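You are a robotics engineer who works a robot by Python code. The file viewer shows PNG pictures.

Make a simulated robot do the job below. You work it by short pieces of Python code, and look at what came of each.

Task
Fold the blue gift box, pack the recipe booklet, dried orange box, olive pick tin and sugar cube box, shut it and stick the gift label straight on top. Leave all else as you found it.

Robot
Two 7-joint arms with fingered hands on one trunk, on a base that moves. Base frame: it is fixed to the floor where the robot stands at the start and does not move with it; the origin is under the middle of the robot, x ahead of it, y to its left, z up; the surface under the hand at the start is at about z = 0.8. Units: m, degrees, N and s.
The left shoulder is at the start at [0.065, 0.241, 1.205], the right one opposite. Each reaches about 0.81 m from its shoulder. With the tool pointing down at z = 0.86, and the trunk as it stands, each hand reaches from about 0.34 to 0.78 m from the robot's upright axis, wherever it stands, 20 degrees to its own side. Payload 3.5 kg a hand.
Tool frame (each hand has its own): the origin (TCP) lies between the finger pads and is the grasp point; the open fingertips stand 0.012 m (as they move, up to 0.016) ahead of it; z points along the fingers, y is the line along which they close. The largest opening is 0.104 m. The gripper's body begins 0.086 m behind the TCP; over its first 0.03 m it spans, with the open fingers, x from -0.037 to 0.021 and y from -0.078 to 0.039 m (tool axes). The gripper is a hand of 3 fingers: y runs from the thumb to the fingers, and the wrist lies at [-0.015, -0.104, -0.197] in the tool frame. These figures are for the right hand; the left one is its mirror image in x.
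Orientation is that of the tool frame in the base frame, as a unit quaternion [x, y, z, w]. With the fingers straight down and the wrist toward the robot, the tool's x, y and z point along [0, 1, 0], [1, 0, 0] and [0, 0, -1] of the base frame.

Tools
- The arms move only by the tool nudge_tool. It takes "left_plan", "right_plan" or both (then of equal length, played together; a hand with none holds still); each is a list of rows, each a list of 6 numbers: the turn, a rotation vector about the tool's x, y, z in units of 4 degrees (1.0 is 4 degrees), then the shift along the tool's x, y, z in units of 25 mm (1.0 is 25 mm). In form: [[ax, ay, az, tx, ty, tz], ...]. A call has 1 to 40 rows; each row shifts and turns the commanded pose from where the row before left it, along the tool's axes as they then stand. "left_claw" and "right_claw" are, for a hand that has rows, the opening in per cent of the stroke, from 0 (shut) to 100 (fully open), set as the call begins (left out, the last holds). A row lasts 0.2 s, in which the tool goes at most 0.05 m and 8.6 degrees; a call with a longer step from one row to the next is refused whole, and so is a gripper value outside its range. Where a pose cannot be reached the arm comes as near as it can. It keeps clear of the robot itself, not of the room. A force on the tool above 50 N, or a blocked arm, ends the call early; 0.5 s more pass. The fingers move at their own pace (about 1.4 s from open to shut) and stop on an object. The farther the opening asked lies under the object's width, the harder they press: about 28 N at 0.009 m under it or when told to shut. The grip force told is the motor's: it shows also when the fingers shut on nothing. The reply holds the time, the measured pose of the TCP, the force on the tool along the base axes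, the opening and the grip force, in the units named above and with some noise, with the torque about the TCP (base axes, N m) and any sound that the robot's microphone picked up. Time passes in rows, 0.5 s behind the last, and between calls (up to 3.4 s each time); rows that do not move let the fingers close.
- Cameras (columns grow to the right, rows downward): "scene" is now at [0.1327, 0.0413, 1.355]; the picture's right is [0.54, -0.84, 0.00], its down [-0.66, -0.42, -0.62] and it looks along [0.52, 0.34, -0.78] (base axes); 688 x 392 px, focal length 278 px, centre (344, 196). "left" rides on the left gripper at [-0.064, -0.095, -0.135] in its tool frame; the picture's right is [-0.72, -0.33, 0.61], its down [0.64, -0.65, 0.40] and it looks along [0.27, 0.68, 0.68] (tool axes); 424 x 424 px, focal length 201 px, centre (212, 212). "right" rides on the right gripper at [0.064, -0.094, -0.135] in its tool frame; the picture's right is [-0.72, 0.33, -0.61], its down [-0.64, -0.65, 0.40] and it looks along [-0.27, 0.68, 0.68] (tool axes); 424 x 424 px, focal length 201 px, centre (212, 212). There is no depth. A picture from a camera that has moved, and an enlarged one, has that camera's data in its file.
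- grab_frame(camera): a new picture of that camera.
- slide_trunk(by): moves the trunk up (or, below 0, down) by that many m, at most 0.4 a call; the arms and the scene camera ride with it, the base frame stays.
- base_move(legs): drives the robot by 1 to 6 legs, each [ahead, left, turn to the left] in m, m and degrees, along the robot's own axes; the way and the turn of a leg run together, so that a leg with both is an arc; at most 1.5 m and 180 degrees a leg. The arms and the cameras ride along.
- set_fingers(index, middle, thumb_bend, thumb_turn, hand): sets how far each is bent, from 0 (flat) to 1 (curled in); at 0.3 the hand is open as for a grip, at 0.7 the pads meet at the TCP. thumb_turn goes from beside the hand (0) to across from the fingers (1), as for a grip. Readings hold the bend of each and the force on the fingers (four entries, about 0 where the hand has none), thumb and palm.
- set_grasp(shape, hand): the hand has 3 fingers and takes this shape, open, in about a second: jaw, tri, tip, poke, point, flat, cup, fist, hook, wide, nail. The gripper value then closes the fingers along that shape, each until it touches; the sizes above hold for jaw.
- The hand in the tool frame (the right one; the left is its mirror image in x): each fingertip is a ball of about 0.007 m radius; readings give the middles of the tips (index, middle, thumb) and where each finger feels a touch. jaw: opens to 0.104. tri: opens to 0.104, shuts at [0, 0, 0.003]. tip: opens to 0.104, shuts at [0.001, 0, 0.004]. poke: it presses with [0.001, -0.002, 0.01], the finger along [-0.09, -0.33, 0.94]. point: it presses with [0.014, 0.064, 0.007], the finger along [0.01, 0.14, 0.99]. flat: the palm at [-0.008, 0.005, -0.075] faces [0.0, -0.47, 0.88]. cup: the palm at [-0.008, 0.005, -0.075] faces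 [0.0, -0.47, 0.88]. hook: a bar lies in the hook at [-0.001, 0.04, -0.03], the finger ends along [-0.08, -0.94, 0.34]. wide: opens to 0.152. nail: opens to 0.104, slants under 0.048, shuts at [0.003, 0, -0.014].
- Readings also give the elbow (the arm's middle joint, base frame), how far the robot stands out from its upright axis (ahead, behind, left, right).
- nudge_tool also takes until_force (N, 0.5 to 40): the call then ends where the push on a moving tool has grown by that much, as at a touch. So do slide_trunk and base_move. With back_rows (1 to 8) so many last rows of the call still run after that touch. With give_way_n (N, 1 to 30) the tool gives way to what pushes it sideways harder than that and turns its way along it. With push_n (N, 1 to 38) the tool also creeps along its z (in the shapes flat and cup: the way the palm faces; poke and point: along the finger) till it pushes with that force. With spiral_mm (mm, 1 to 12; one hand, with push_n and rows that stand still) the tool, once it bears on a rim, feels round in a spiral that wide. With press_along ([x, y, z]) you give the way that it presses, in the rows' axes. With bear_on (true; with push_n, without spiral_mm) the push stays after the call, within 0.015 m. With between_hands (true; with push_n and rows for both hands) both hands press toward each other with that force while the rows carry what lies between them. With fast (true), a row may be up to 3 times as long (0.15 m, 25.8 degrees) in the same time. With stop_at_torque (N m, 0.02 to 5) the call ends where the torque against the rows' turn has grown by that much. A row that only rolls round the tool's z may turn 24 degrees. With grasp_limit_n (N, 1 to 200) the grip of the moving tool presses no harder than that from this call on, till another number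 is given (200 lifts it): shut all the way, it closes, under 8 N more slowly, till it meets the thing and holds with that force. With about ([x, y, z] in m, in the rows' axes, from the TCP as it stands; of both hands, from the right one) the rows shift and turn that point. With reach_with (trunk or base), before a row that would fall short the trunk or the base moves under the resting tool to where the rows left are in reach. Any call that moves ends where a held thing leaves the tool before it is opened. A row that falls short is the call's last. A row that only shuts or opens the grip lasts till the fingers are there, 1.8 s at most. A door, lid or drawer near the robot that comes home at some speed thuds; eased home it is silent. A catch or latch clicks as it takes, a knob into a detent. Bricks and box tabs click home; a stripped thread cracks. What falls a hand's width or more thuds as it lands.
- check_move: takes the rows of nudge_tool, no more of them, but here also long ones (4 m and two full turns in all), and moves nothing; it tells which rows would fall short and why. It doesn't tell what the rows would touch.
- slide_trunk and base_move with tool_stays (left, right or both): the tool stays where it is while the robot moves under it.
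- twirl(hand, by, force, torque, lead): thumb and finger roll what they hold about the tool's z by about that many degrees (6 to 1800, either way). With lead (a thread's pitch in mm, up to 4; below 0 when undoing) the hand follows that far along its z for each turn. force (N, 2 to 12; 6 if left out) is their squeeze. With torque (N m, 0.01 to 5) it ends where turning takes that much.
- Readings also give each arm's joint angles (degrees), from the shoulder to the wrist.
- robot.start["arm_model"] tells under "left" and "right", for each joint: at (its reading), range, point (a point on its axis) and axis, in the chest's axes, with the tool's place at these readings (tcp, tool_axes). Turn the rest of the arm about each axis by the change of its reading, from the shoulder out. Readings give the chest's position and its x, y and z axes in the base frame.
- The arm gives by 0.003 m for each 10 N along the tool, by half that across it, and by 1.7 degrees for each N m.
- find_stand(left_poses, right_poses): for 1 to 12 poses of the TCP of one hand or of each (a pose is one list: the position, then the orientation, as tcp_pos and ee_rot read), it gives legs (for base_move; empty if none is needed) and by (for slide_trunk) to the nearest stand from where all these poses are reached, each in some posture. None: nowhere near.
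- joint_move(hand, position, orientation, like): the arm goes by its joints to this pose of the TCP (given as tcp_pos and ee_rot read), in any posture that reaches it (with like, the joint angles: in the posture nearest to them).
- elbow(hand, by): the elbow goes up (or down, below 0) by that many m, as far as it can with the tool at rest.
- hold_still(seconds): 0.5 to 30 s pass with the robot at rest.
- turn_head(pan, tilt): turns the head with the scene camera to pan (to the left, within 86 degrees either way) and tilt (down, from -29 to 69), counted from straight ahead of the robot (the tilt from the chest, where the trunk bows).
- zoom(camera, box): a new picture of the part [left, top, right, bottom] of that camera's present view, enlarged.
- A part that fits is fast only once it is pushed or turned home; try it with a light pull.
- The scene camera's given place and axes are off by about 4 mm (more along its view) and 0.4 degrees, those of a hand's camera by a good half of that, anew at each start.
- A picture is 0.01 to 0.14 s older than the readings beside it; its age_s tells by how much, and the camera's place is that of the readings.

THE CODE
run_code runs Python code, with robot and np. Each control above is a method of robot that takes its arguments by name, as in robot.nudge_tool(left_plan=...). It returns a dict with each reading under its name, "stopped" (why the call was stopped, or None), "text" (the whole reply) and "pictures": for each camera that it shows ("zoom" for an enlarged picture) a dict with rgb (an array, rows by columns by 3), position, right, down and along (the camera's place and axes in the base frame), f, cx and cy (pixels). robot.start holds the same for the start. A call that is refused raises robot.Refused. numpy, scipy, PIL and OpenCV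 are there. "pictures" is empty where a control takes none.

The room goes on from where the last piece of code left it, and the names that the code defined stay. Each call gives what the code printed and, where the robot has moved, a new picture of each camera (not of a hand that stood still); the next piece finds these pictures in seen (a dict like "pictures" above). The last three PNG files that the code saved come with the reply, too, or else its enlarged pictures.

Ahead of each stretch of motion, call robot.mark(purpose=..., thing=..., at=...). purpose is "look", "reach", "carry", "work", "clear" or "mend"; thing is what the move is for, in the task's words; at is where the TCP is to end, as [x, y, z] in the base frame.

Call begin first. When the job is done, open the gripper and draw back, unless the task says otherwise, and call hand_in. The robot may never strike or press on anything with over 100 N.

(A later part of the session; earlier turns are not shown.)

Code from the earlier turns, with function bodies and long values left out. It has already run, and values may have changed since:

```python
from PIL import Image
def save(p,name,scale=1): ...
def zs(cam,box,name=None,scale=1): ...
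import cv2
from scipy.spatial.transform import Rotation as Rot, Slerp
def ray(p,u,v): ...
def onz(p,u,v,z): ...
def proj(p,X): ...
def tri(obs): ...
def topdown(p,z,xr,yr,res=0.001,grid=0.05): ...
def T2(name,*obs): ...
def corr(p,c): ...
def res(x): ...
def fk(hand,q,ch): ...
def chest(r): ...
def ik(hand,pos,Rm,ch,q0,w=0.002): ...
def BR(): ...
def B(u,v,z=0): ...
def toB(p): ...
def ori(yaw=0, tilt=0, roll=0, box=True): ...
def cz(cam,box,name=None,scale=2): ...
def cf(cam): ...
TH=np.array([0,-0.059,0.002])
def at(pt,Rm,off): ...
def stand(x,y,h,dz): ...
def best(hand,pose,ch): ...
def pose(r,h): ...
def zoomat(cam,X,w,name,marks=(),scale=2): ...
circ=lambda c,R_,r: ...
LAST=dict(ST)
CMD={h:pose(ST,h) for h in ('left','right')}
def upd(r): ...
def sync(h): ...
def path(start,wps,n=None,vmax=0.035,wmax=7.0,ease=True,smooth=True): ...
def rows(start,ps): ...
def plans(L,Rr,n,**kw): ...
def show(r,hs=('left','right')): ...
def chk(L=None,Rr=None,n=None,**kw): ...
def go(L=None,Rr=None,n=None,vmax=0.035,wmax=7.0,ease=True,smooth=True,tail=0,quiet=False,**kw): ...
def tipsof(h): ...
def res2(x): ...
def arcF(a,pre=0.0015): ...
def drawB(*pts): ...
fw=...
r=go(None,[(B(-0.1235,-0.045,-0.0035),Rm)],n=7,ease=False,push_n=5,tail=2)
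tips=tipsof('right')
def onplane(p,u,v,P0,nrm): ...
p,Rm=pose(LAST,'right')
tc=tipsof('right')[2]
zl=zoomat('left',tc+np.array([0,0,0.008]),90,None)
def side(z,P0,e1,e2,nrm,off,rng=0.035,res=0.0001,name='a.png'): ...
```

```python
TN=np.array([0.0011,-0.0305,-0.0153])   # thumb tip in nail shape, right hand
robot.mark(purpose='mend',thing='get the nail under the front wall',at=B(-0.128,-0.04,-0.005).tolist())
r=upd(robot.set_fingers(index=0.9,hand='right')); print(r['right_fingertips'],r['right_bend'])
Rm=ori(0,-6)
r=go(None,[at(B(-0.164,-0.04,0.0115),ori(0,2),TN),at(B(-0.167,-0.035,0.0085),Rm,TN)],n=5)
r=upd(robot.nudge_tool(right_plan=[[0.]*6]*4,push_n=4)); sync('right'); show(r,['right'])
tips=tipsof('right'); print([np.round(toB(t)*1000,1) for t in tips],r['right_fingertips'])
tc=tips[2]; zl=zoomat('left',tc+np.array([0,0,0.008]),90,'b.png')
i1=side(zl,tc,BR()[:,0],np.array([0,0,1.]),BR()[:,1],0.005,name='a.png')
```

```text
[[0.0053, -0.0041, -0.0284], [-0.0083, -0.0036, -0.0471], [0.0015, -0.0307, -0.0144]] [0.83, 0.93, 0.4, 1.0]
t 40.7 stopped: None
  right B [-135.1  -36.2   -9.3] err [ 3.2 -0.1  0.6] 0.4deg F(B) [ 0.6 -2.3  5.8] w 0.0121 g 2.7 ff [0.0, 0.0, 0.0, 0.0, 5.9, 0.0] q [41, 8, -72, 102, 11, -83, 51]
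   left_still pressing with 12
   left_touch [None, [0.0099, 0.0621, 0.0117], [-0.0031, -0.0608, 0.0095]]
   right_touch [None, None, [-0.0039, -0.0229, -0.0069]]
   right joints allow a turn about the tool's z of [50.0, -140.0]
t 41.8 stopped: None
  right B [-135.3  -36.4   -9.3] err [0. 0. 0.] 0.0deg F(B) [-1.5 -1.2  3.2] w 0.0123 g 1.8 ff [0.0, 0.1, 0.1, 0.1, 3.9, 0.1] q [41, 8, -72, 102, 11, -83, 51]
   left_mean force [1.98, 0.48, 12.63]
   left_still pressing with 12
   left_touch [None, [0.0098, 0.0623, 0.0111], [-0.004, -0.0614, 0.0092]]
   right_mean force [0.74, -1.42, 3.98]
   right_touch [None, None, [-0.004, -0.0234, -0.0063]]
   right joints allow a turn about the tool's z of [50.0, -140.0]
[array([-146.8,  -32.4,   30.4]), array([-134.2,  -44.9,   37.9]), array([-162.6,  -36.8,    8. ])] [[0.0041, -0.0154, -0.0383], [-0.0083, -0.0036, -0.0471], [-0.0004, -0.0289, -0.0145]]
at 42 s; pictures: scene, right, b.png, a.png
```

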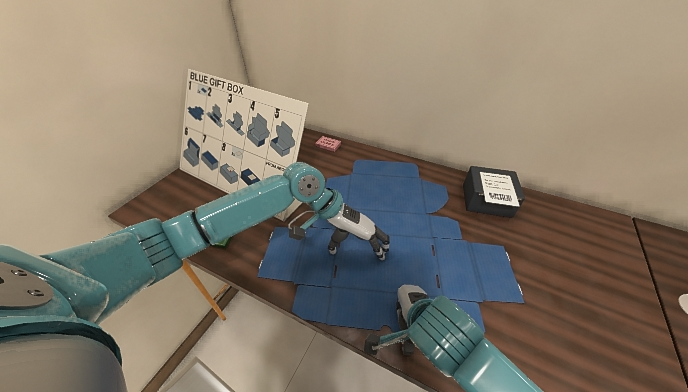

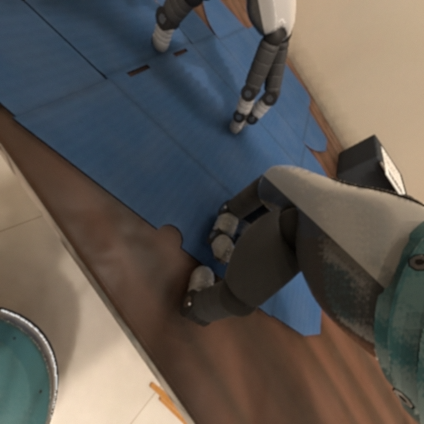

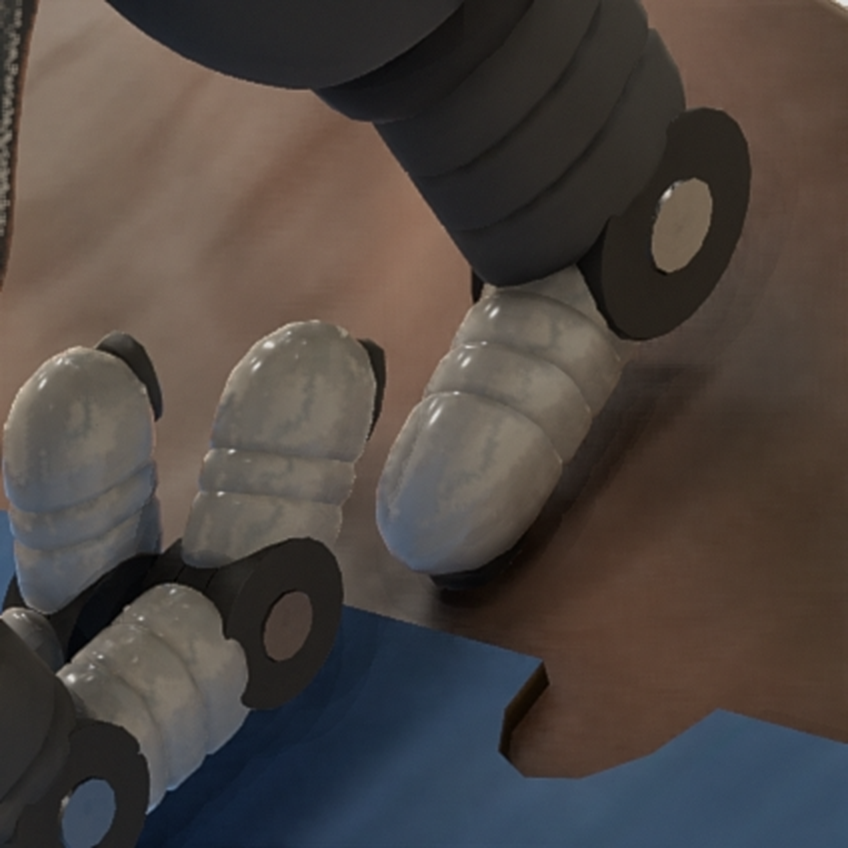

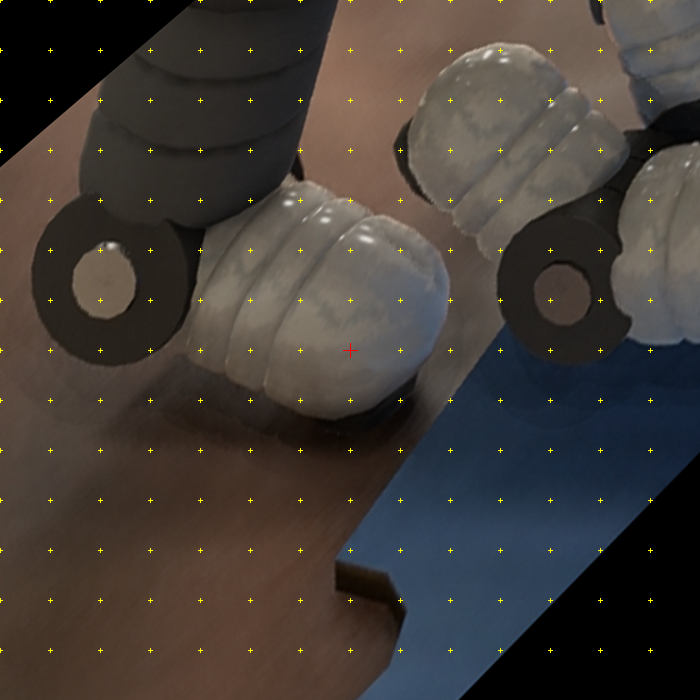

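```python
robot.mark(purpose='work',thing='fold the front wall up',at=B(-0.128,-0.036,-0.009).tolist())
p,Rm=CMD['right']
r=go(None,[(p+BR()@np.array([0.0075,0,0]),Rm)],n=5,ease=False,tail=2)
def tinfo(h,i=2):
    p,Rm=pose(LAST,h); t=LAST.get(h+'_touch'); 
    print(h,'tips',[np.round(toB(x)*1000,1).tolist() for x in tipsof(h)],'touch',[None if a is None else np.round(toB(p+Rm@np.array(a))*1000,1).tolist() for a in t] if t else None)
def upd(r):
    for h in('left','right'): LAST.pop(h+'_touch',None)
    LAST.update({k:v for k,v in r.items() if k not in('pictures',)}); return r
tinfo('right')
tc=tipsof('right')[2]; zl=zoomat('left',tc+np.array([0,0,0.008]),90,'b.png',[fw])
i1=side(zl,tc,BR()[:,0],np.array([0,0,1.]),BR()[:,1],0.005,name='a.png')
```

```text
t 44.1 stopped: None
  right B [-128.9  -35.6   -9. ] err [-1.1  0.9  0.3] 0.3deg F(B) [-2.7  0.7  5.4] w 0.0125 g 1.9 ff [0.0, 0.0, 0.0, 0.0, 4.8, 0.0] q [41, 7, -72, 100, 12, -83, 50]
   left_mean force [1.73, 0.73, 11.35]
   left_still pressing with 12
   left_touch [None, [0.009, 0.0615, 0.0109], [-0.0036, -0.0604, 0.0072]]
   right_mean force [-1.78, -1.37, 4.45]
   right_touch [None, None, [-0.0027, -0.0226, -0.0069]]
   right joints allow a turn about the tool's z of [50.0, -130.0]
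right tips [[-140.3, -31.5, 30.7], [-127.7, -44.0, 38.2], [-155.5, -35.0, 8.9]] touch [None, None, [-150.7, -38.2, 0.2]]
at 44 s; pictures: scene, right, b.png, a.png
```

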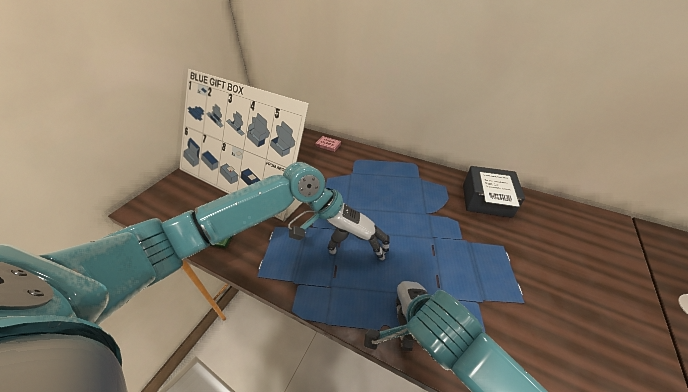

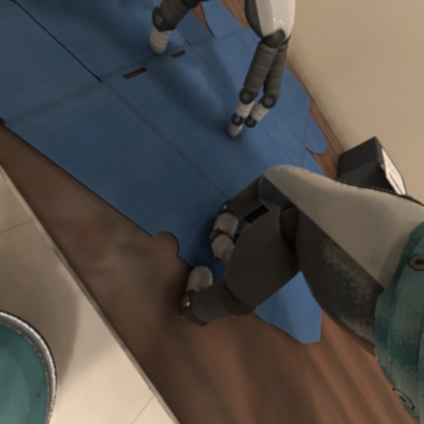

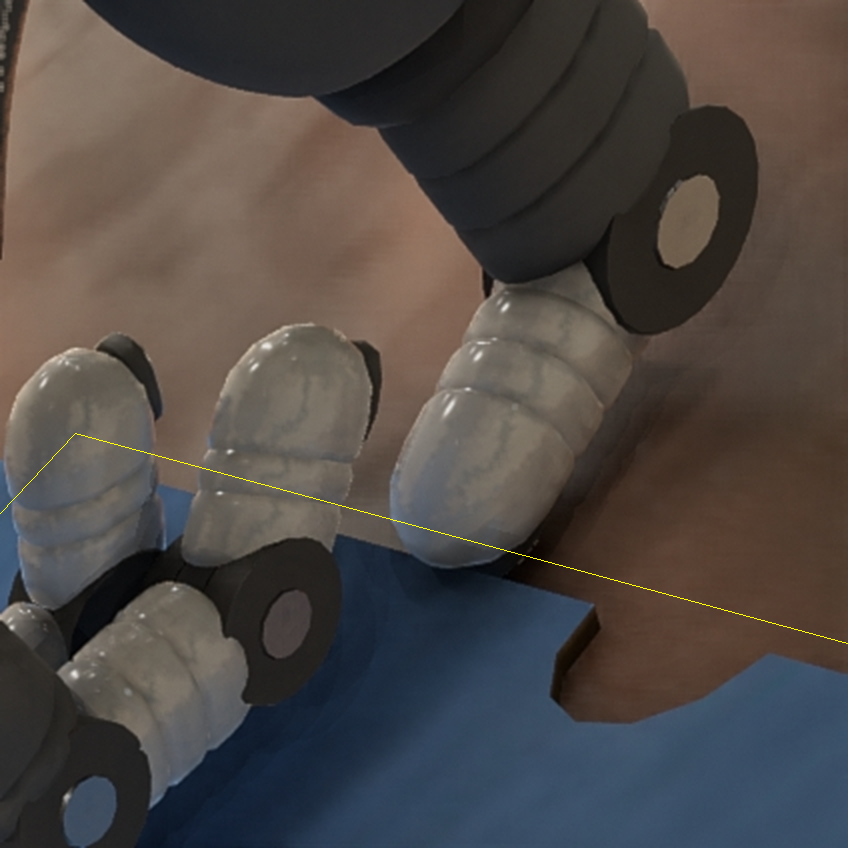

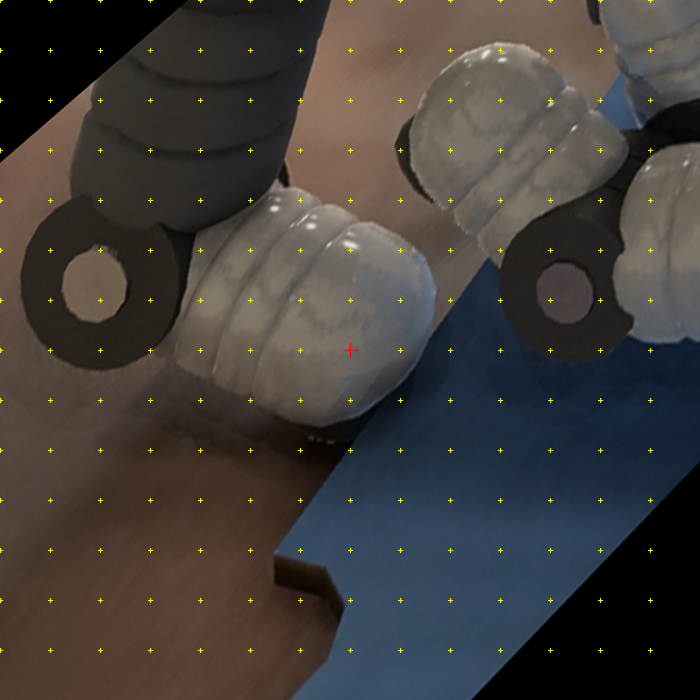

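```python
HU,HV,ZT=0.078,0.1185,0.0025
def rx(a): return Rot.from_euler('x',a,degrees=True).as_matrix()
def ry(a): return Rot.from_euler('y',a,degrees=True).as_matrix()
def hinge(pt,axis,ang):
    Rm=Rot.from_rotvec(np.array(axis,float)*np.radians(ang)).as_matrix(); pt=np.array(pt,float)
    T=np.eye(4); T[:3,:3]=Rm; T[:3,3]=pt-Rm@pt; return T
ANG=dict(F=0,Bk=0,lid=0,tuck=0,eFL=0,eFR=0,eBL=0,eBR=0,dL=0,dR=0,oL=0,oR=0,sL=0,sR=0,iL=0,iR=0)
def model(A=None,**kw):
    A=dict(ANG if A is None else A); A.update(kw); out={}
    def add(n,T,pts): 
        pts=np.array([[u,v,ZT,1] for u,v in pts+pts[:1]]); out[n]=np.array([B(*q[:3]) for q in pts@T.T])
    I=np.eye(4)
    add('base',I,[(-HU,-HV),(-HU,HV),(HU,HV),(HU,-HV)])
    TF=hinge((-HU,0,ZT),(0,1,0),A['F']); TB=hinge((HU,0,ZT),(0,-1,0),A['Bk'])
    add('F',TF,[(-HU,-.1164),(-.156,-.1164),(-.156,.1164),(-HU,.1164)])
    add('Bk',TB,[(HU,-.1164),(.156,-.1164),(.156,.1164),(HU,.1164)])
    TL=TB@hinge((.156,0,ZT),(0,-1,0),A['lid']); add('lid',TL,[(.156,-.1083),(.3085,-.1083),(.3085,.1083),(.156,.1083)])
    TT=TL@hinge((.3085,0,ZT),(0,-1,0),A['tuck']); add('tuck',TT,[(.3085,-.103),(.362,-.103),(.374,-.098),(.379,-.086),(.379,.086),(.374,.098),(.362,.103),(.3085,.103)])
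    for s,S in((1,'L'),(-1,'R')):
        for e,Tw,E in((-1,TF,'F'),(1,TB,'B')):
            add('e'+E+S,Tw@hinge((0,s*.1155,ZT),(s,0,0),A['e'+E+S]),[(e*u,s*v) for u,v in[(.081,.1155),(.081,.185),(.0843,.1888),(.1383,.1888),(.1512,.164),(.153,.1155)]])
        add('d'+S,TL@hinge((0,s*.1083,ZT),(s,0,0),A['d'+S]),[(u,s*v) for u,v in[(.159,.1083),(.164,.124),(.178,.146),(.197,.164),(.222,.178),(.275,.178),(.301,.1083)]])
        To=hinge((0,s*HV,ZT),(s,0,0),A['o'+S]); add('o'+S,To,[(-.0785,s*HV),(-.0785,s*.1993),(.0785,s*.1993),(.0785,s*HV)])
        Ts=To@hinge((0,s*.1993,ZT),(s,0,0),A['s'+S]); add('s'+S,Ts,[(-.074,s*.1993),(-.074,s*.2055),(.074,s*.2055),(.074,s*.1993)])
        Ti=Ts@hinge((0,s*.2055,ZT),(s,0,0),A['i'+S]); add('i'+S,Ti,[(-.074,s*.2055),(-.071,s*.2826),(.071,s*.2826),(.074,s*.2055)])
        for e in(1,-1): add('slot%s%d'%(S,e),I,[(e*.025,s*.110),(e*.0565,s*.110),(e*.0565,s*.115),(e*.025,s*.115)])
    return out
def overlay(cam,X,w,name,keys=None,**kw):
    m=model(**kw); return zoomat(cam,X,w,name,[v for k,v in m.items() if keys is None or k in keys])
overlay('scene',B(0.08,0,0),340,'a.png');
```

```text
at 47 s; pictures: a.png
```

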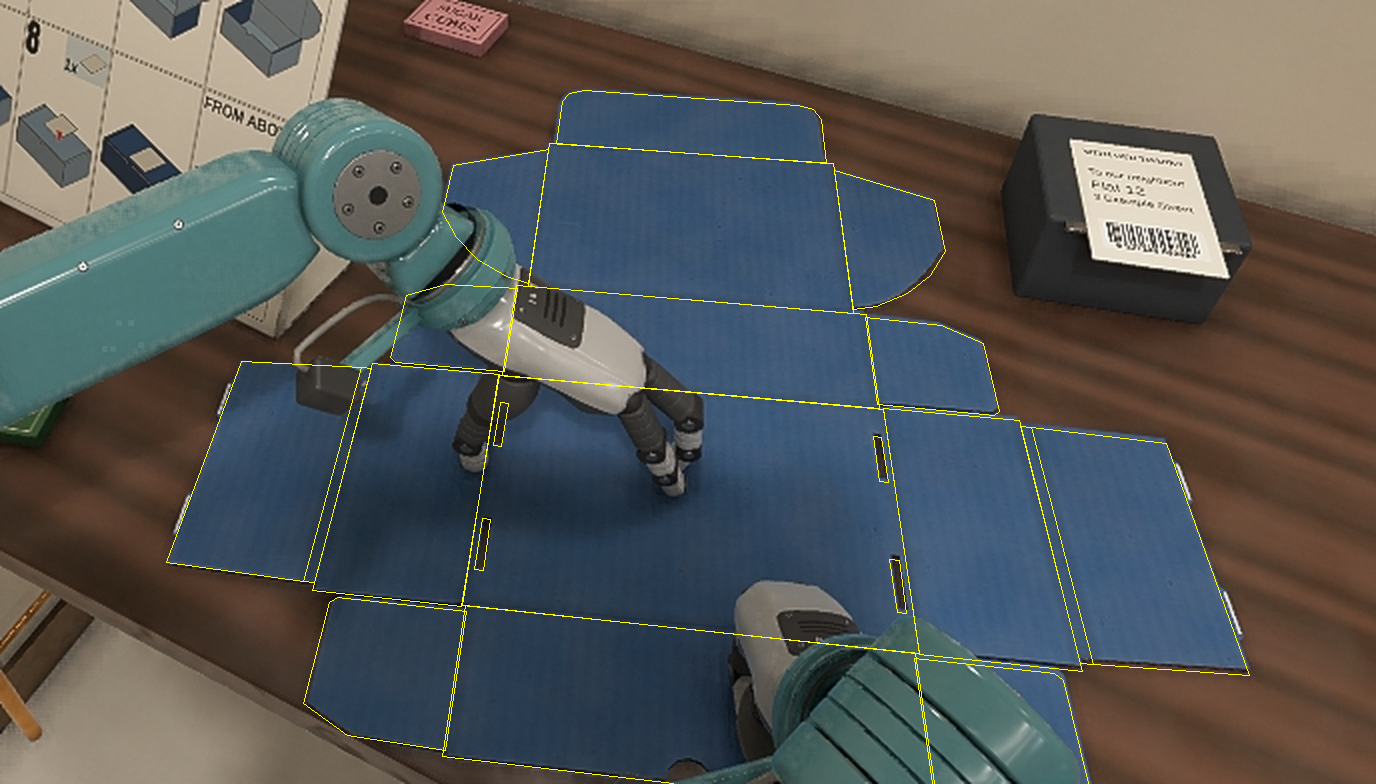

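```python
zl=zoomat('left',B(-0.155,-0.01,0.003),70,'a.png',[fw]);zs_=zoomat('scene',B(-0.155,0.0,0.003),60,'b.png',[fw]);zr=zoomat('right',B(-0.155,-0.01,0.003),100,'c.png',[fw])
```

```text
at 50 s; pictures: a.png, b.png, c.png
```

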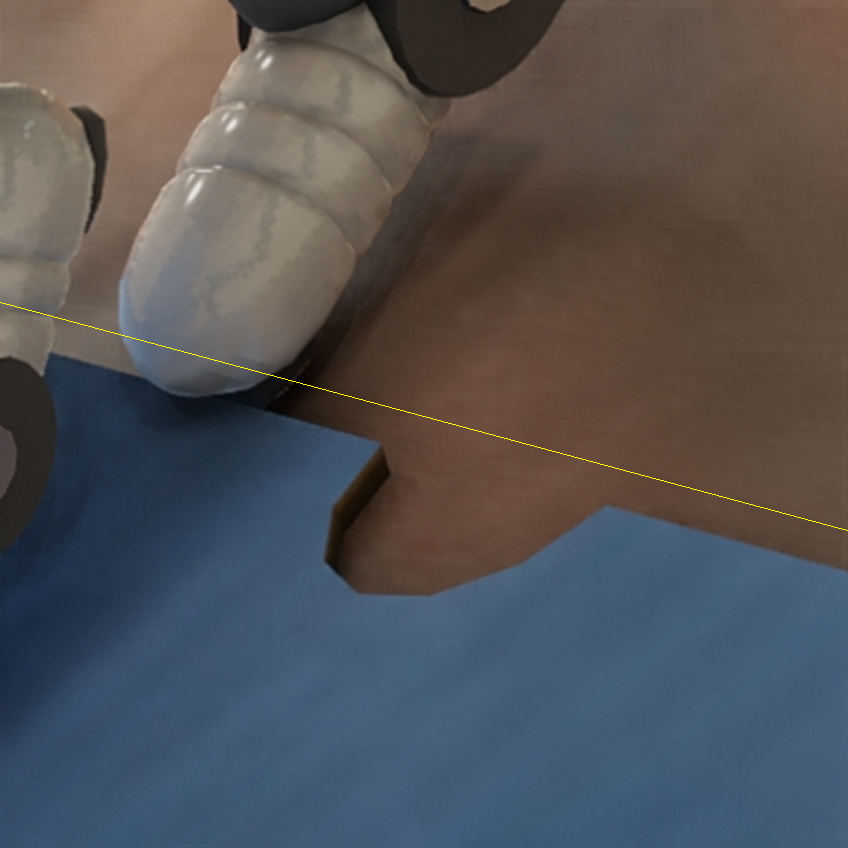

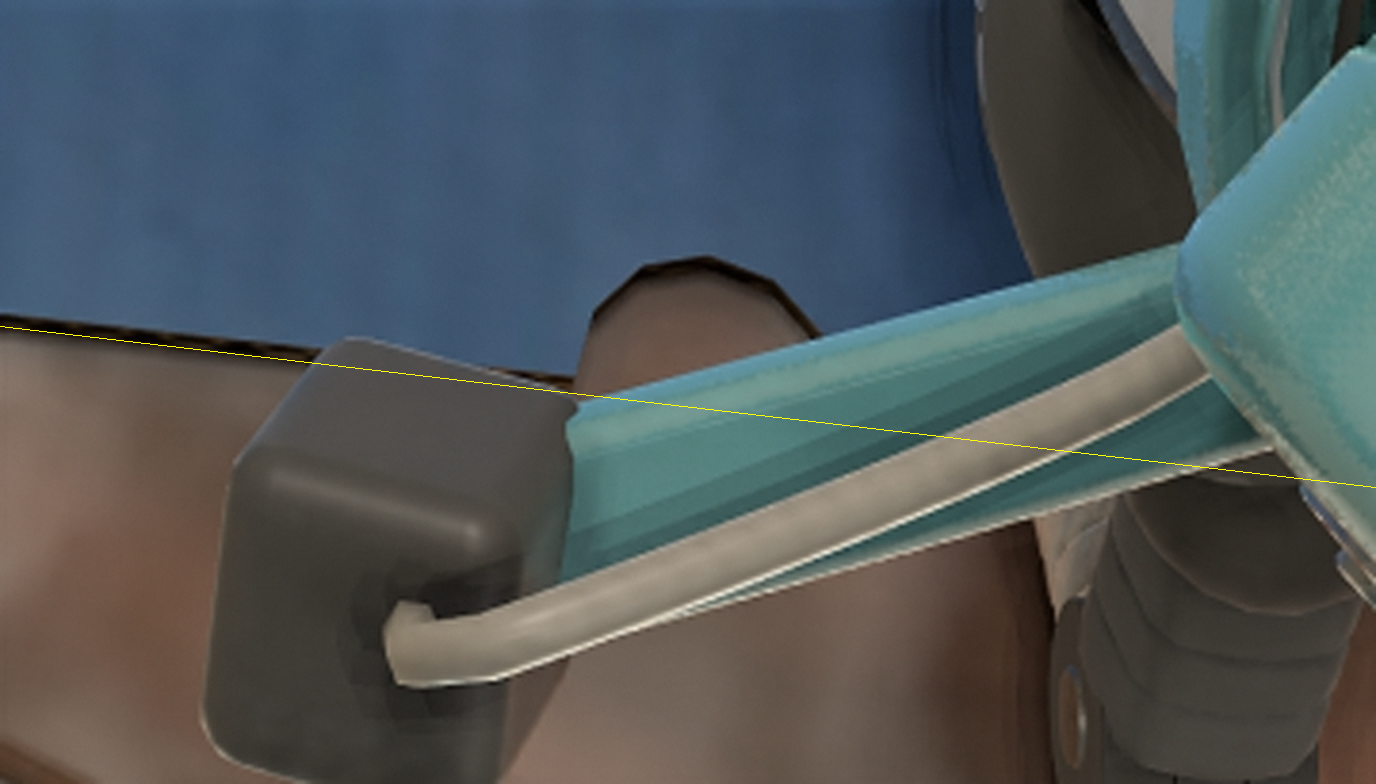

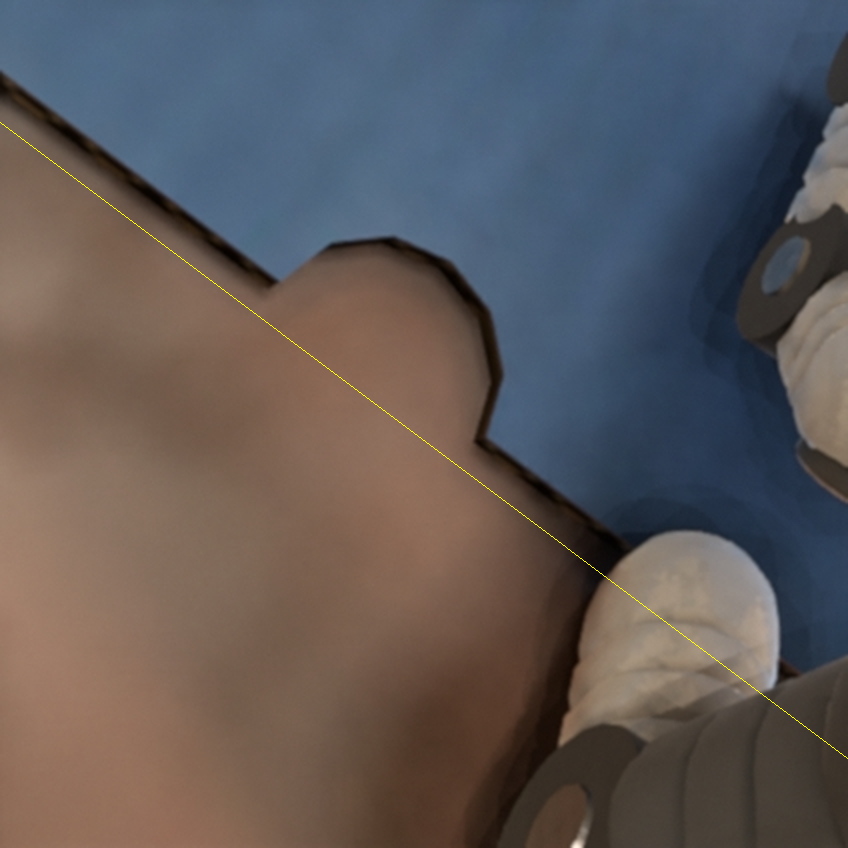

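```python
p0,Rm=CMD['right']; Rw=0.078
def arcF(a,pre):
    a=np.radians(a); return (p0+BR()@np.array([Rw-(Rw-pre)*np.cos(a),0,(Rw-pre)*np.sin(a)]),Rm)
r=go(None,[arcF(0,0.0015)],n=2,ease=False,tail=2); tinfo('right')
r=go(None,[arcF(a,0.002) for a in (1,3,6,9,12)],n=7,ease=False,tail=2); tinfo('right')
tc=tipsof('right')[2]; zl=zoomat('left',tc+np.array([0,0,0.0]),110,'b.png',[fw])
```

```text
t 53.1 stopped: None
  right B [-127.9  -36.2   -9.3] err [-1.6  0.2  0. ] 0.3deg F(B) [-3.8 -0.1  4.6] w 0.0124 g 3.1 ff [0.1, 0.0, 0.0, 0.0, 5.9, 0.1] q [41, 7, -72, 100, 12, -82, 50]
   left_mean force [2.33, 0.45, 11.79]
   left_still pressing with 12
   left_touch [None, [0.0095, 0.0625, 0.012], [-0.0049, -0.0619, 0.0076]]
   right_mean force [-3.37, -1.53, 4.86]
   right_touch [None, None, [-0.0019, -0.0237, -0.0078]]
   right joints allow a turn about the tool's z of [50.0, -130.0]
right tips [[-139.2, -32.2, 30.4], [-126.6, -44.6, 37.9], [-155.9, -35.0, 7.9]] touch [None, None, [-150.7, -38.0, 0.9]]
t 55.1 stopped: None
  right B [-123.3  -35.4    4.2] err [ 0.8  1.  -2.3] 0.0deg F(B) [ 0.4 -0.4 -0.2] w 0.0123 g 0.1 ff [0.0, 0.0, 0.0, 0.0, 0.1, 0.0] q [42, 7, -71, 101, 12, -84, 50]
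   left_mean force [1.22, 0.66, 12.45]
   left_still pressing with 12
   left_touch [None, [0.0091, 0.0627, 0.0119], [-0.005, -0.061, 0.0075]]
   right_mean force [-0.48, -0.18, 0.11]
   right joints allow a turn about the tool's z of [50.0, -140.0]
right tips [[-134.9, -31.4, 43.9], [-122.3, -43.9, 51.4], [-150.9, -34.0, 20.6]] touch None
at 55 s; pictures: scene, right, b.png
```

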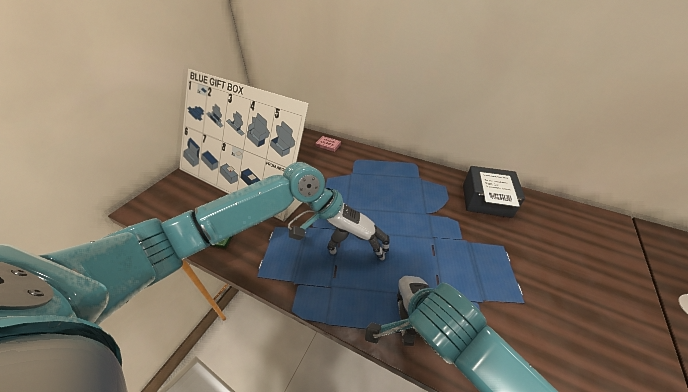

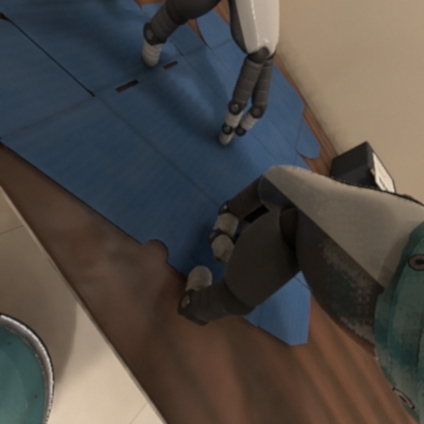

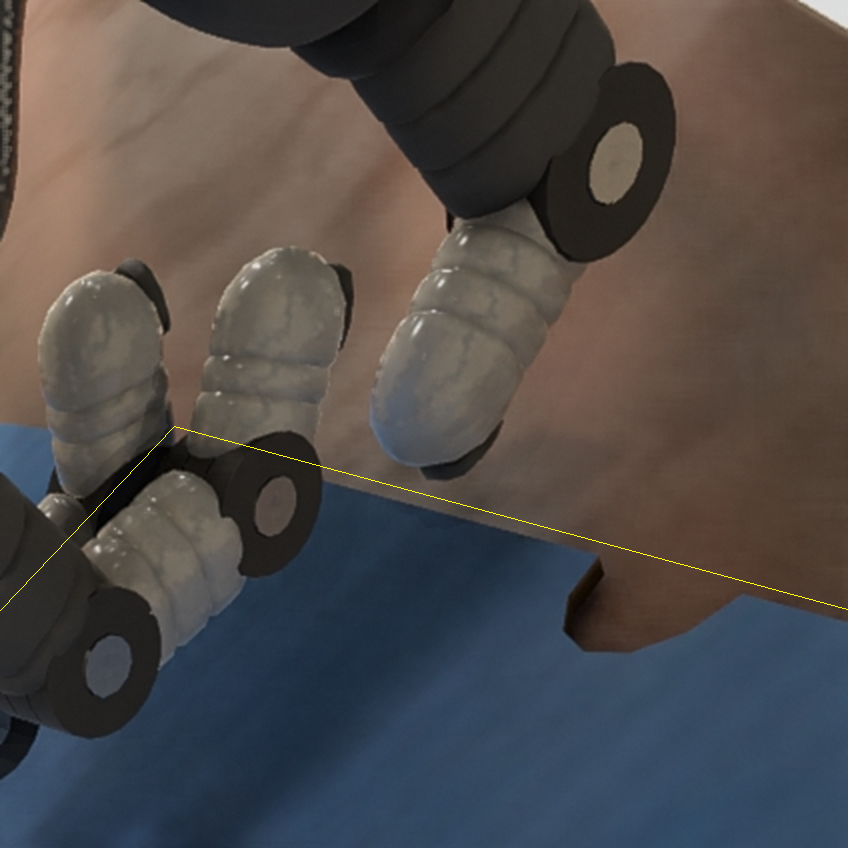

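```python
robot.mark(purpose='mend',thing='get the thumb against the front wall edge',at=B(-0.128,-0.036,-0.009).tolist())
r=upd(robot.nudge_tool(left_plan=[[0.]*6]*4,push_n=24,bear_on=True)); sync('left'); show(r,['left'])
sync('right'); Rm=ori(0,-6); TN=np.array(LAST['right_fingertips'][2])
r=go(None,[at(B(-0.161,-0.034,0.018),Rm,TN),at(B(-0.166,-0.032,0.011),Rm,TN),at(B(-0.163,-0.032,0.0082),Rm,TN),at(B(-0.154,-0.032,0.0082),Rm,TN)],n=10,tail=2); tinfo('right')
tc=tipsof('right')[2]; zl=zoomat('left',tc+np.array([0,0,0.0]),110,'b.png',[fw])
```

```text
t 56.9 stopped: None
  left B [13.1 66.4 13.7] err [0. 0. 0.] 0.0deg F(B) [ 0.6  0.5 23.5] w 0.0916 g 0.1 ff [0.0, 15.1, 0.0, 0.0, 8.6, 0.0] q [32, 42, -32, 96, 72, -65, -42]
   left_mean force [0.79, 0.87, 21.27]
   left_still pressing with 24
   left_touch [None, [0.0083, 0.061, 0.0108], [-0.0049, -0.0617, 0.0077]]
   right_mean force [-0.14, 0.08, -0.06]
   left joints allow a turn about the tool's z of [150.0, -160.0]
t 59.6 stopped: None
  right B [-126.9  -31.4   -6.8] err [-0.4  2.   1.6] 0.5deg F(B) [-3.2  0.1  0. ] w 0.0136 g 1.7 ff [0.1, 0.0, 0.0, 0.1, 3.2, 0.0] q [41, 6, -72, 99, 11, -83, 50]
   left_mean force [-0.72, 2.04, 23.4]
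   left_still pressing with 24
   left_touch [None, [0.0076, 0.0619, 0.0119], [-0.0048, -0.0611, 0.0081]]
   right_mean force [-2.66, -0.84, 0.29]
   right_touch [None, None, [-0.0011, -0.0249, -0.0072]]
   right joints allow a turn about the tool's z of [50.0, -130.0]
right tips [[-138.2, -27.0, 32.8], [-125.6, -39.3, 40.5], [-155.6, -29.1, 9.8]] touch [None, None, [-150.9, -32.4, 2.9]]
at 60 s; pictures: scene, right, b.png
```

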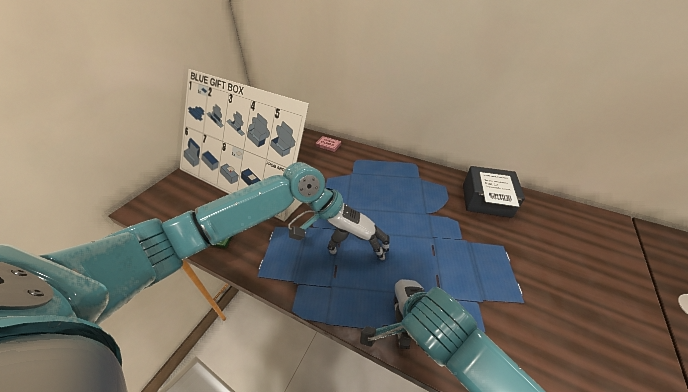

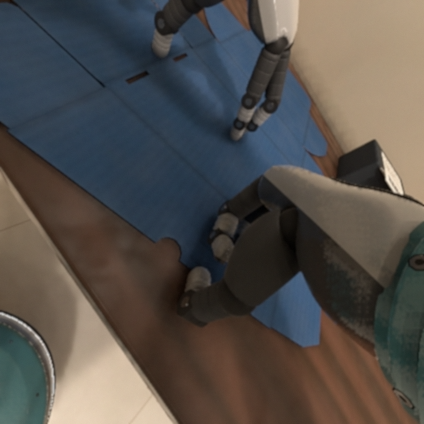

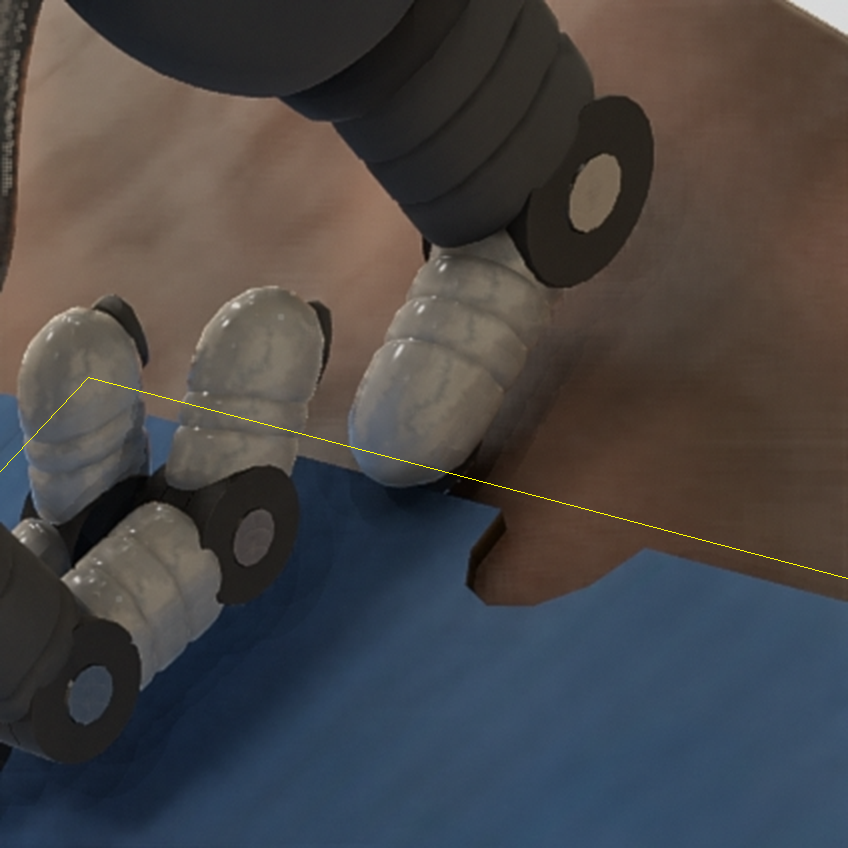

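```python
p,Rm=CMD['right']
r=go(None,[(p+BR()@np.array([-0.0005,0,-0.0028]),Rm),(p+BR()@np.array([0.006,0,-0.003]),Rm)],n=6,ease=False,smooth=False,tail=2); tinfo('right'); print(r['left_fingertips'],r['right_fingertips'])
tc=tipsof('right')[2]; zl=zoomat('left',tc+np.array([0,0,0.0]),90,'b.png',[fw])
```

```text
t 63.6 stopped: None
  right B [-123.7  -32.    -7.3] err [-3.2  1.4  4.1] 0.5deg F(B) [-13.   -0.7   9.8] w 0.0148 g 8.2 ff [0.0, 0.0, 0.0, 0.1, 16.7, 0.0] q [42, 6, -71, 98, 12, -83, 49]
   left_mean force [0.4, 2.24, 23.14]
   left_still pressing with 24
   left_touch [None, [0.0087, 0.0626, 0.0109], [-0.005, -0.0609, 0.0079]]
   right_mean force [-10.49, -7.02, 8.98]
   right_touch [None, None, [-0.0006, -0.0269, -0.007]]
   right joints allow a turn about the tool's z of [50.0, -130.0]
right tips [[-134.8, -27.6, 32.4], [-122.1, -40.0, 40.0], [-153.8, -30.4, 10.0]] touch [None, None, [-149.7, -32.4, 2.6]]
[[-0.0052, 0.0582, 0.0034], [0.0109, 0.0582, 0.0039], [-0.0009, -0.0563, 0.0009]] [[0.0041, -0.0154, -0.0383], [-0.0083, -0.0036, -0.0471], [0.0014, -0.0318, -0.0139]]
at 64 s; pictures: scene, b.png
```

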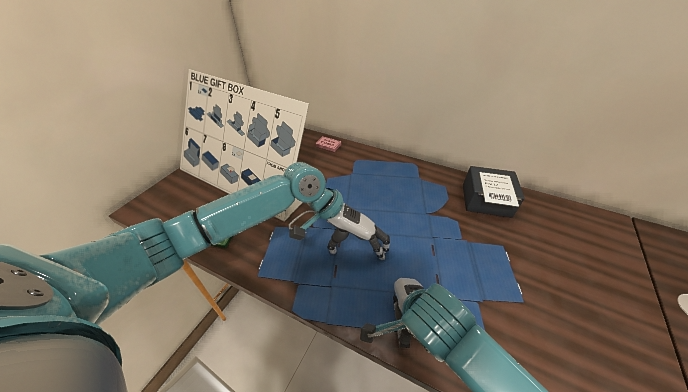

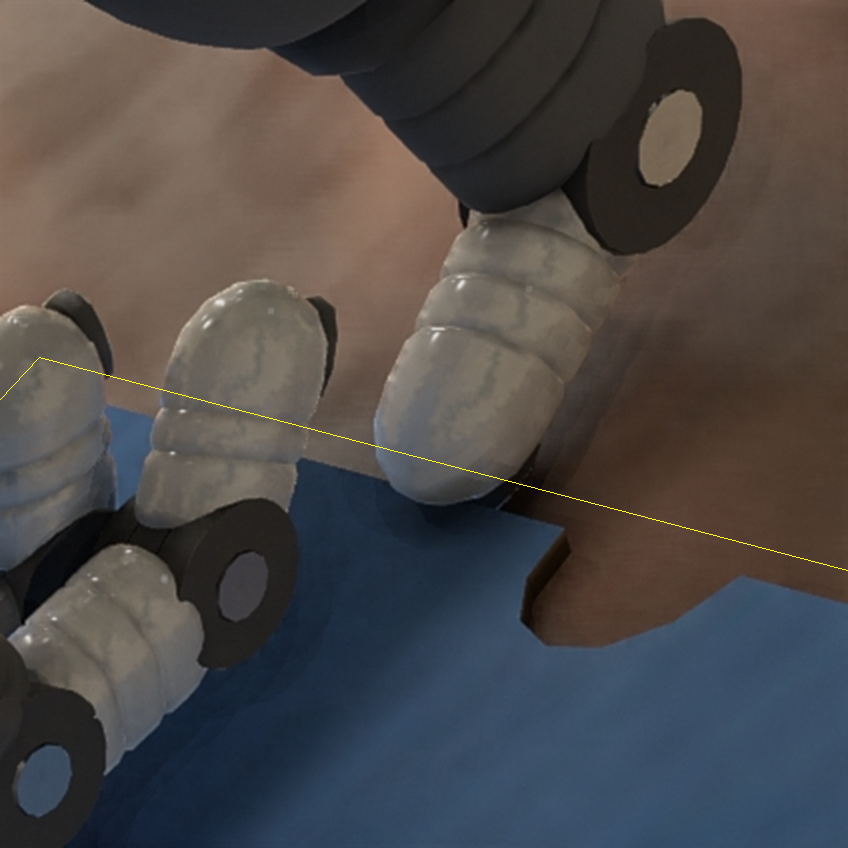

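```python
robot.mark(purpose='mend',thing='set the thumb pad against the front wall edge',at=at(B(-0.156,-0.05,0.008),ori(0,8),TH)[0].tolist())
sync('right')
r=go(None,[at(B(-0.160,-0.036,0.02),ori(0,-3),TN),at(B(-0.140,-0.05,0.04),ori(0,8),TN)],n=5,quiet=True)
r=upd(robot.set_grasp(shape='jaw',hand='right')); print(r['right_fingertips'],r['right_gripper_width'])
TH=np.array([0.0003,-0.0588,0.0024])
r=go(None,[at(B(-0.166,-0.05,0.004),ori(0,8),TH)],n=6,ease=False,until_force=2.5); tinfo('right')
tc=tipsof('right')[2]; zl=zoomat('left',tc+np.array([0,0,0.0]),90,'b.png',[fw,tc])
```

```text
[[0.0062, 0.0555, 0.0037], [-0.011, 0.0534, 0.0057], [0.0007, -0.059, 0.0016]] 0.1012
t 69.1 stopped: stopped in row 6 (right hand): the force on the tool changed by as much as was asked; the commanded pose now lies on the row's line, as far along as the tool got
  right B [-104.4  -50.8   18. ] err [ 3.7 -0.5  3.4] 0.4deg F(B) [-0.3  0.6  1. ] w 0.0982 g 0.1 ff [0.0, 0.1, 0.0, 0.0, 1.1, 0.1] q [40, 12, -72, 106, 0, -75, 53]
   left_still pressing with 24
   left_touch [None, [0.0082, 0.0621, 0.0107], [-0.0048, -0.0604, 0.0089]]
   right_touch [None, None, [-0.0007, -0.0609, 0.0078]]
   right joints allow a turn about the tool's z of [50.0, -200.0]
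   stopped in row 6 (right hand) the force on the tool changed by as much as was asked; the commanded pose now lies on the row's line, as far along as the tool got
right tips [[-46.6, -44.4, 22.4], [-45.9, -61.9, 22.1], [-163.8, -50.1, 9.2]] touch [None, None, [-163.6, -51.5, 1.7]]
at 69 s; pictures: scene, right, b.png
```

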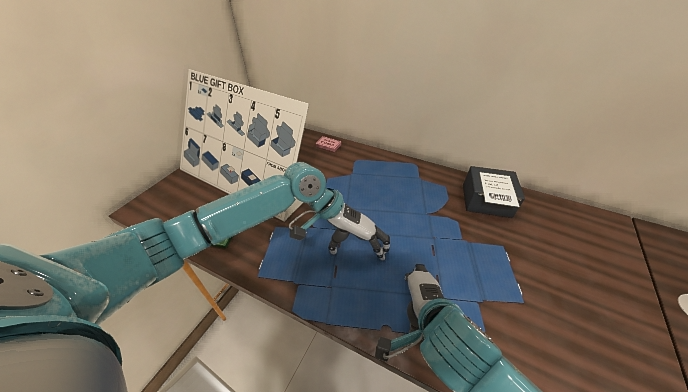

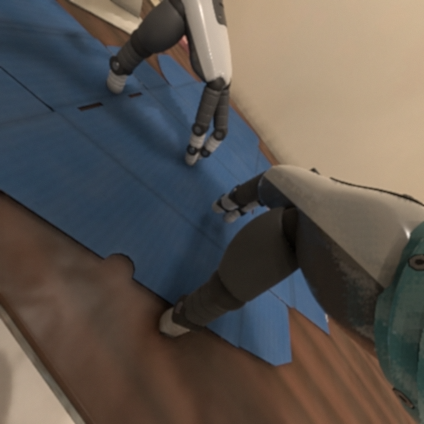

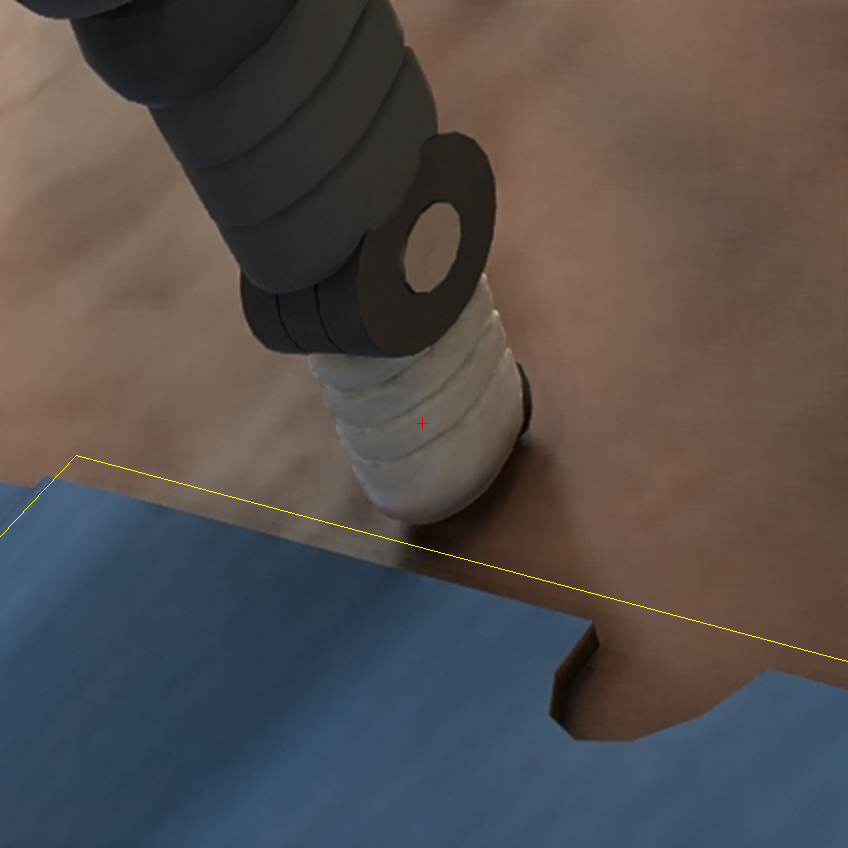

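```python
robot.mark(purpose='work',thing='fold the front wall up',at=at(B(-0.155,-0.05,0.024),ori(0,38),TH)[0].tolist())
TH=np.array(LAST['right_fingertips'][2])
r=go(None,[at(B(-0.1555,-0.05,0.0092),ori(0,8),TH)],n=3,ease=False,tail=1); tinfo('right')
r=go(None,[at(B(-0.156,-0.05,0.0098),ori(0,20),TH),at(B(-0.156,-0.05,0.014),ori(0,32),TH),at(B(-0.155,-0.05,0.024),ori(0,38),TH)],n=10,ease=False,tail=2); tinfo('right')
tc=tipsof('right')[2]; zl=zoomat('left',tc+np.array([0,0,0.0]),120,'b.png',[fw,tc])
```

```text
t 70.7 stopped: None
  right B [-97.4 -50.5  15.5] err [-1.3  0.2 -2.4] 0.3deg F(B) [-3.2 -0.6  1.5] w 0.0945 g 0.0 ff [0.0, 0.0, 0.0, 0.1, 3.0, 0.0] q [41, 11, -72, 104, 1, -74, 53]
   left_still pressing with 24
   left_touch [None, [0.0086, 0.0623, 0.0121], [-0.0049, -0.0606, 0.0091]]
   right_touch [None, None, [0.0014, -0.0576, 0.0059]]
   right joints allow a turn about the tool's z of [50.0, -170.0]
right tips [[-39.5, -43.9, 19.8], [-38.9, -61.4, 19.6], [-155.4, -50.4, 6.6]] touch [None, None, [-153.6, -49.3, 1.6]]
t 73.3 stopped: None
  right B [-107.7  -49.3   58.8] err [ 0.3  1.4 -2.5] 0.4deg F(B) [ 0.4 -0.8  0.1] w 0.1037 g 0.0 ff [0.0, 0.1, 0.0, 0.0, 0.0, 0.0] q [29, 19, -77, 113, -42, -59, 71]
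   left_mean force [-0.27, 1.68, 23.98]
   left_still pressing with 24
   left_touch [None, [0.0075, 0.0625, 0.011], [-0.0049, -0.0608, 0.0081]]
   right_mean force [0.02, -0.53, -0.17]
   right joints allow a turn about the tool's z of [50.0, -130.0]
right tips [[-59.8, -42.9, 91.7], [-59.2, -60.4, 91.9], [-153.4, -49.5, 20.2]] touch None
at 74 s; pictures: scene, right, b.png
```

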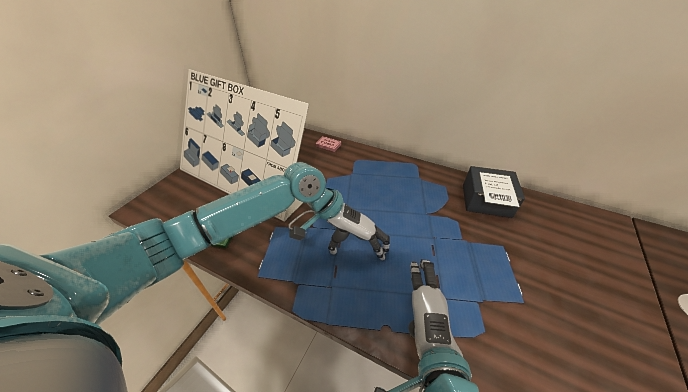

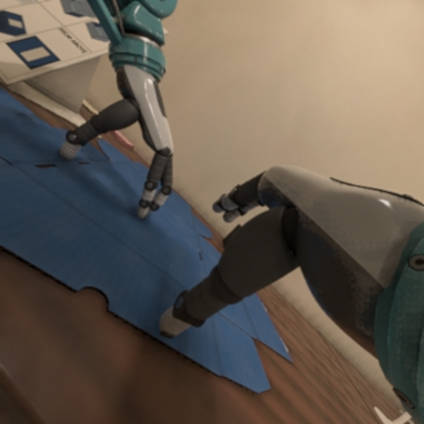

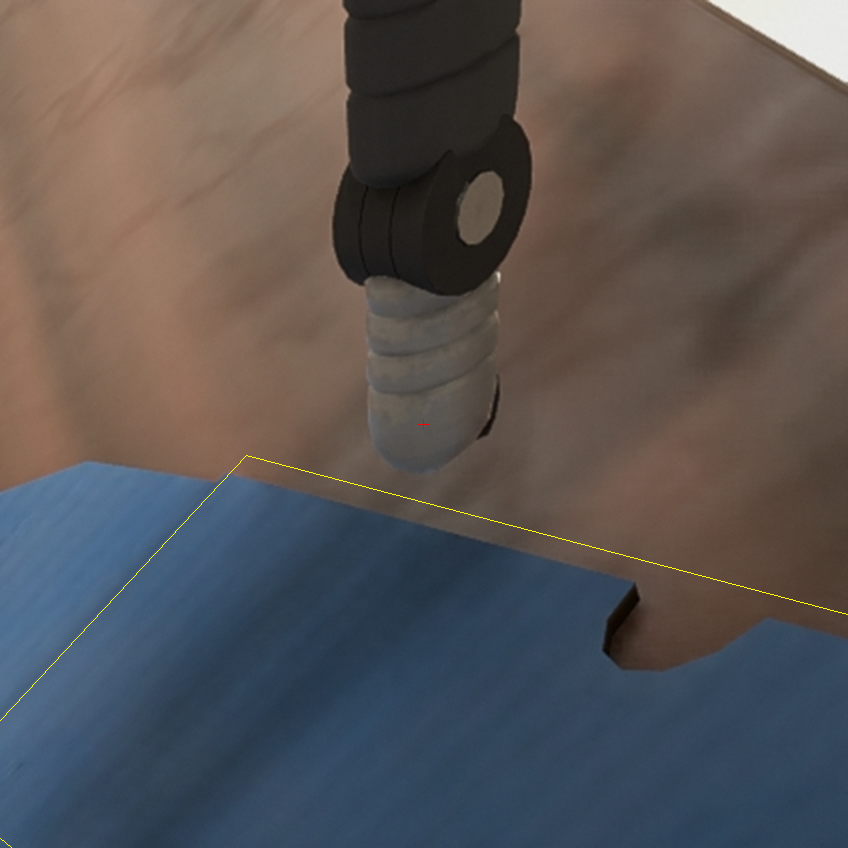

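```python
TN=np.array([0.0011,-0.0310,-0.0155])
robot.mark(purpose='mend',thing='set the thumb nail against the front wall edge',at=at(B(-0.157,-0.05,0.008),ori(0,13),TN)[0].tolist())
r=upd(robot.set_grasp(shape='nail',hand='right')); sync('right')
r=go(None,[at(B(-0.160,-0.05,0.035),ori(0,22),TN),at(B(-0.166,-0.05,0.016),ori(0,13),TN)],n=8,right_claw=43); tinfo('right')
r=go(None,[at(B(-0.164,-0.05,0.0085),ori(0,13),TN)],n=3,ease=False,push_n=3,tail=3); tinfo('right')
p,Rm=CMD['right']
r=go(None,[(p+BR()@np.array([0.011,0,0]),Rm)],n=7,ease=False,tail=2); tinfo('right')
tc=tipsof('right')[2]; zl=zoomat('left',tc+np.array([0,0,0.0]),90,'b.png',[fw,tc])
```

```text
t 76.8 stopped: None
  right B [-131.8  -52.7   10.3] err [ 0.5 -1.6  2.4] 0.4deg F(B) [-0.3  0.8  0.4] w 0.0436 g 0.0 ff [0.1, 0.0, 0.0, 0.0, 0.0, 0.0] q [34, 16, -74, 112, -10, -72, 57]
   left_still pressing with 24
   left_touch [None, [0.0073, 0.0618, 0.0113], [-0.0046, -0.0614, 0.0079]]
   right joints allow a turn about the tool's z of [50.0, -250.0]
right tips [[-106.1, -50.9, 30.6], [-146.3, -61.4, 54.5], [-164.2, -51.3, 17.5]] touch None
t 78.5 stopped: None
  right B [-130.1  -52.8    1.3] err [ 0.2 -1.7  0.9] 0.2deg F(B) [ 0.3 -1.   2. ] w 0.0443 g 0.0 ff [0.0, 0.1, 0.0, 0.1, 3.4, 0.0] q [34, 16, -74, 110, -10, -71, 57]
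   left_mean force [-0.13, 1.98, 23.61]
   left_still pressing with 24
   left_touch [None, [0.0085, 0.0619, 0.0116], [-0.005, -0.0611, 0.0079]]
   right_mean force [-0.86, -0.74, 4.3]
   right_touch [None, None, [-0.0027, -0.0335, -0.0075]]
   right joints allow a turn about the tool's z of [50.0, -80.0]
right tips [[-104.3, -51.1, 21.5], [-144.5, -61.5, 45.5], [-162.3, -51.6, 9.4]] touch [None, None, [-164.5, -55.4, 1.0]]
t 80.7 stopped: None
  right B [-121.5  -51.6    1.6] err [-2.3  1.2  0.3] 0.4deg F(B) [-11.2  -1.3   3.9] w 0.046 g 0.2 ff [0.1, 0.0, 0.0, 0.0, 12.5, 0.0] q [34, 15, -74, 109, -9, -70, 56]
   left_mean force [1.02, 2.52, 21.97]
   left_still pressing with 24
   left_touch [None, [0.0078, 0.0616, 0.0115], [-0.0051, -0.0619, 0.0083]]
   right_mean force [-9.26, -6.45, 4.56]
   right_touch [None, None, [-0.002, -0.0282, -0.0064]]
   right joints allow a turn about the tool's z of [50.0, -70.0]
right tips [[-95.6, -49.9, 21.6], [-135.5, -60.4, 45.9], [-154.3, -50.3, 8.6]] touch [None, None, [-150.4, -53.6, 1.6]]
at 81 s; pictures: scene, right, b.png
```

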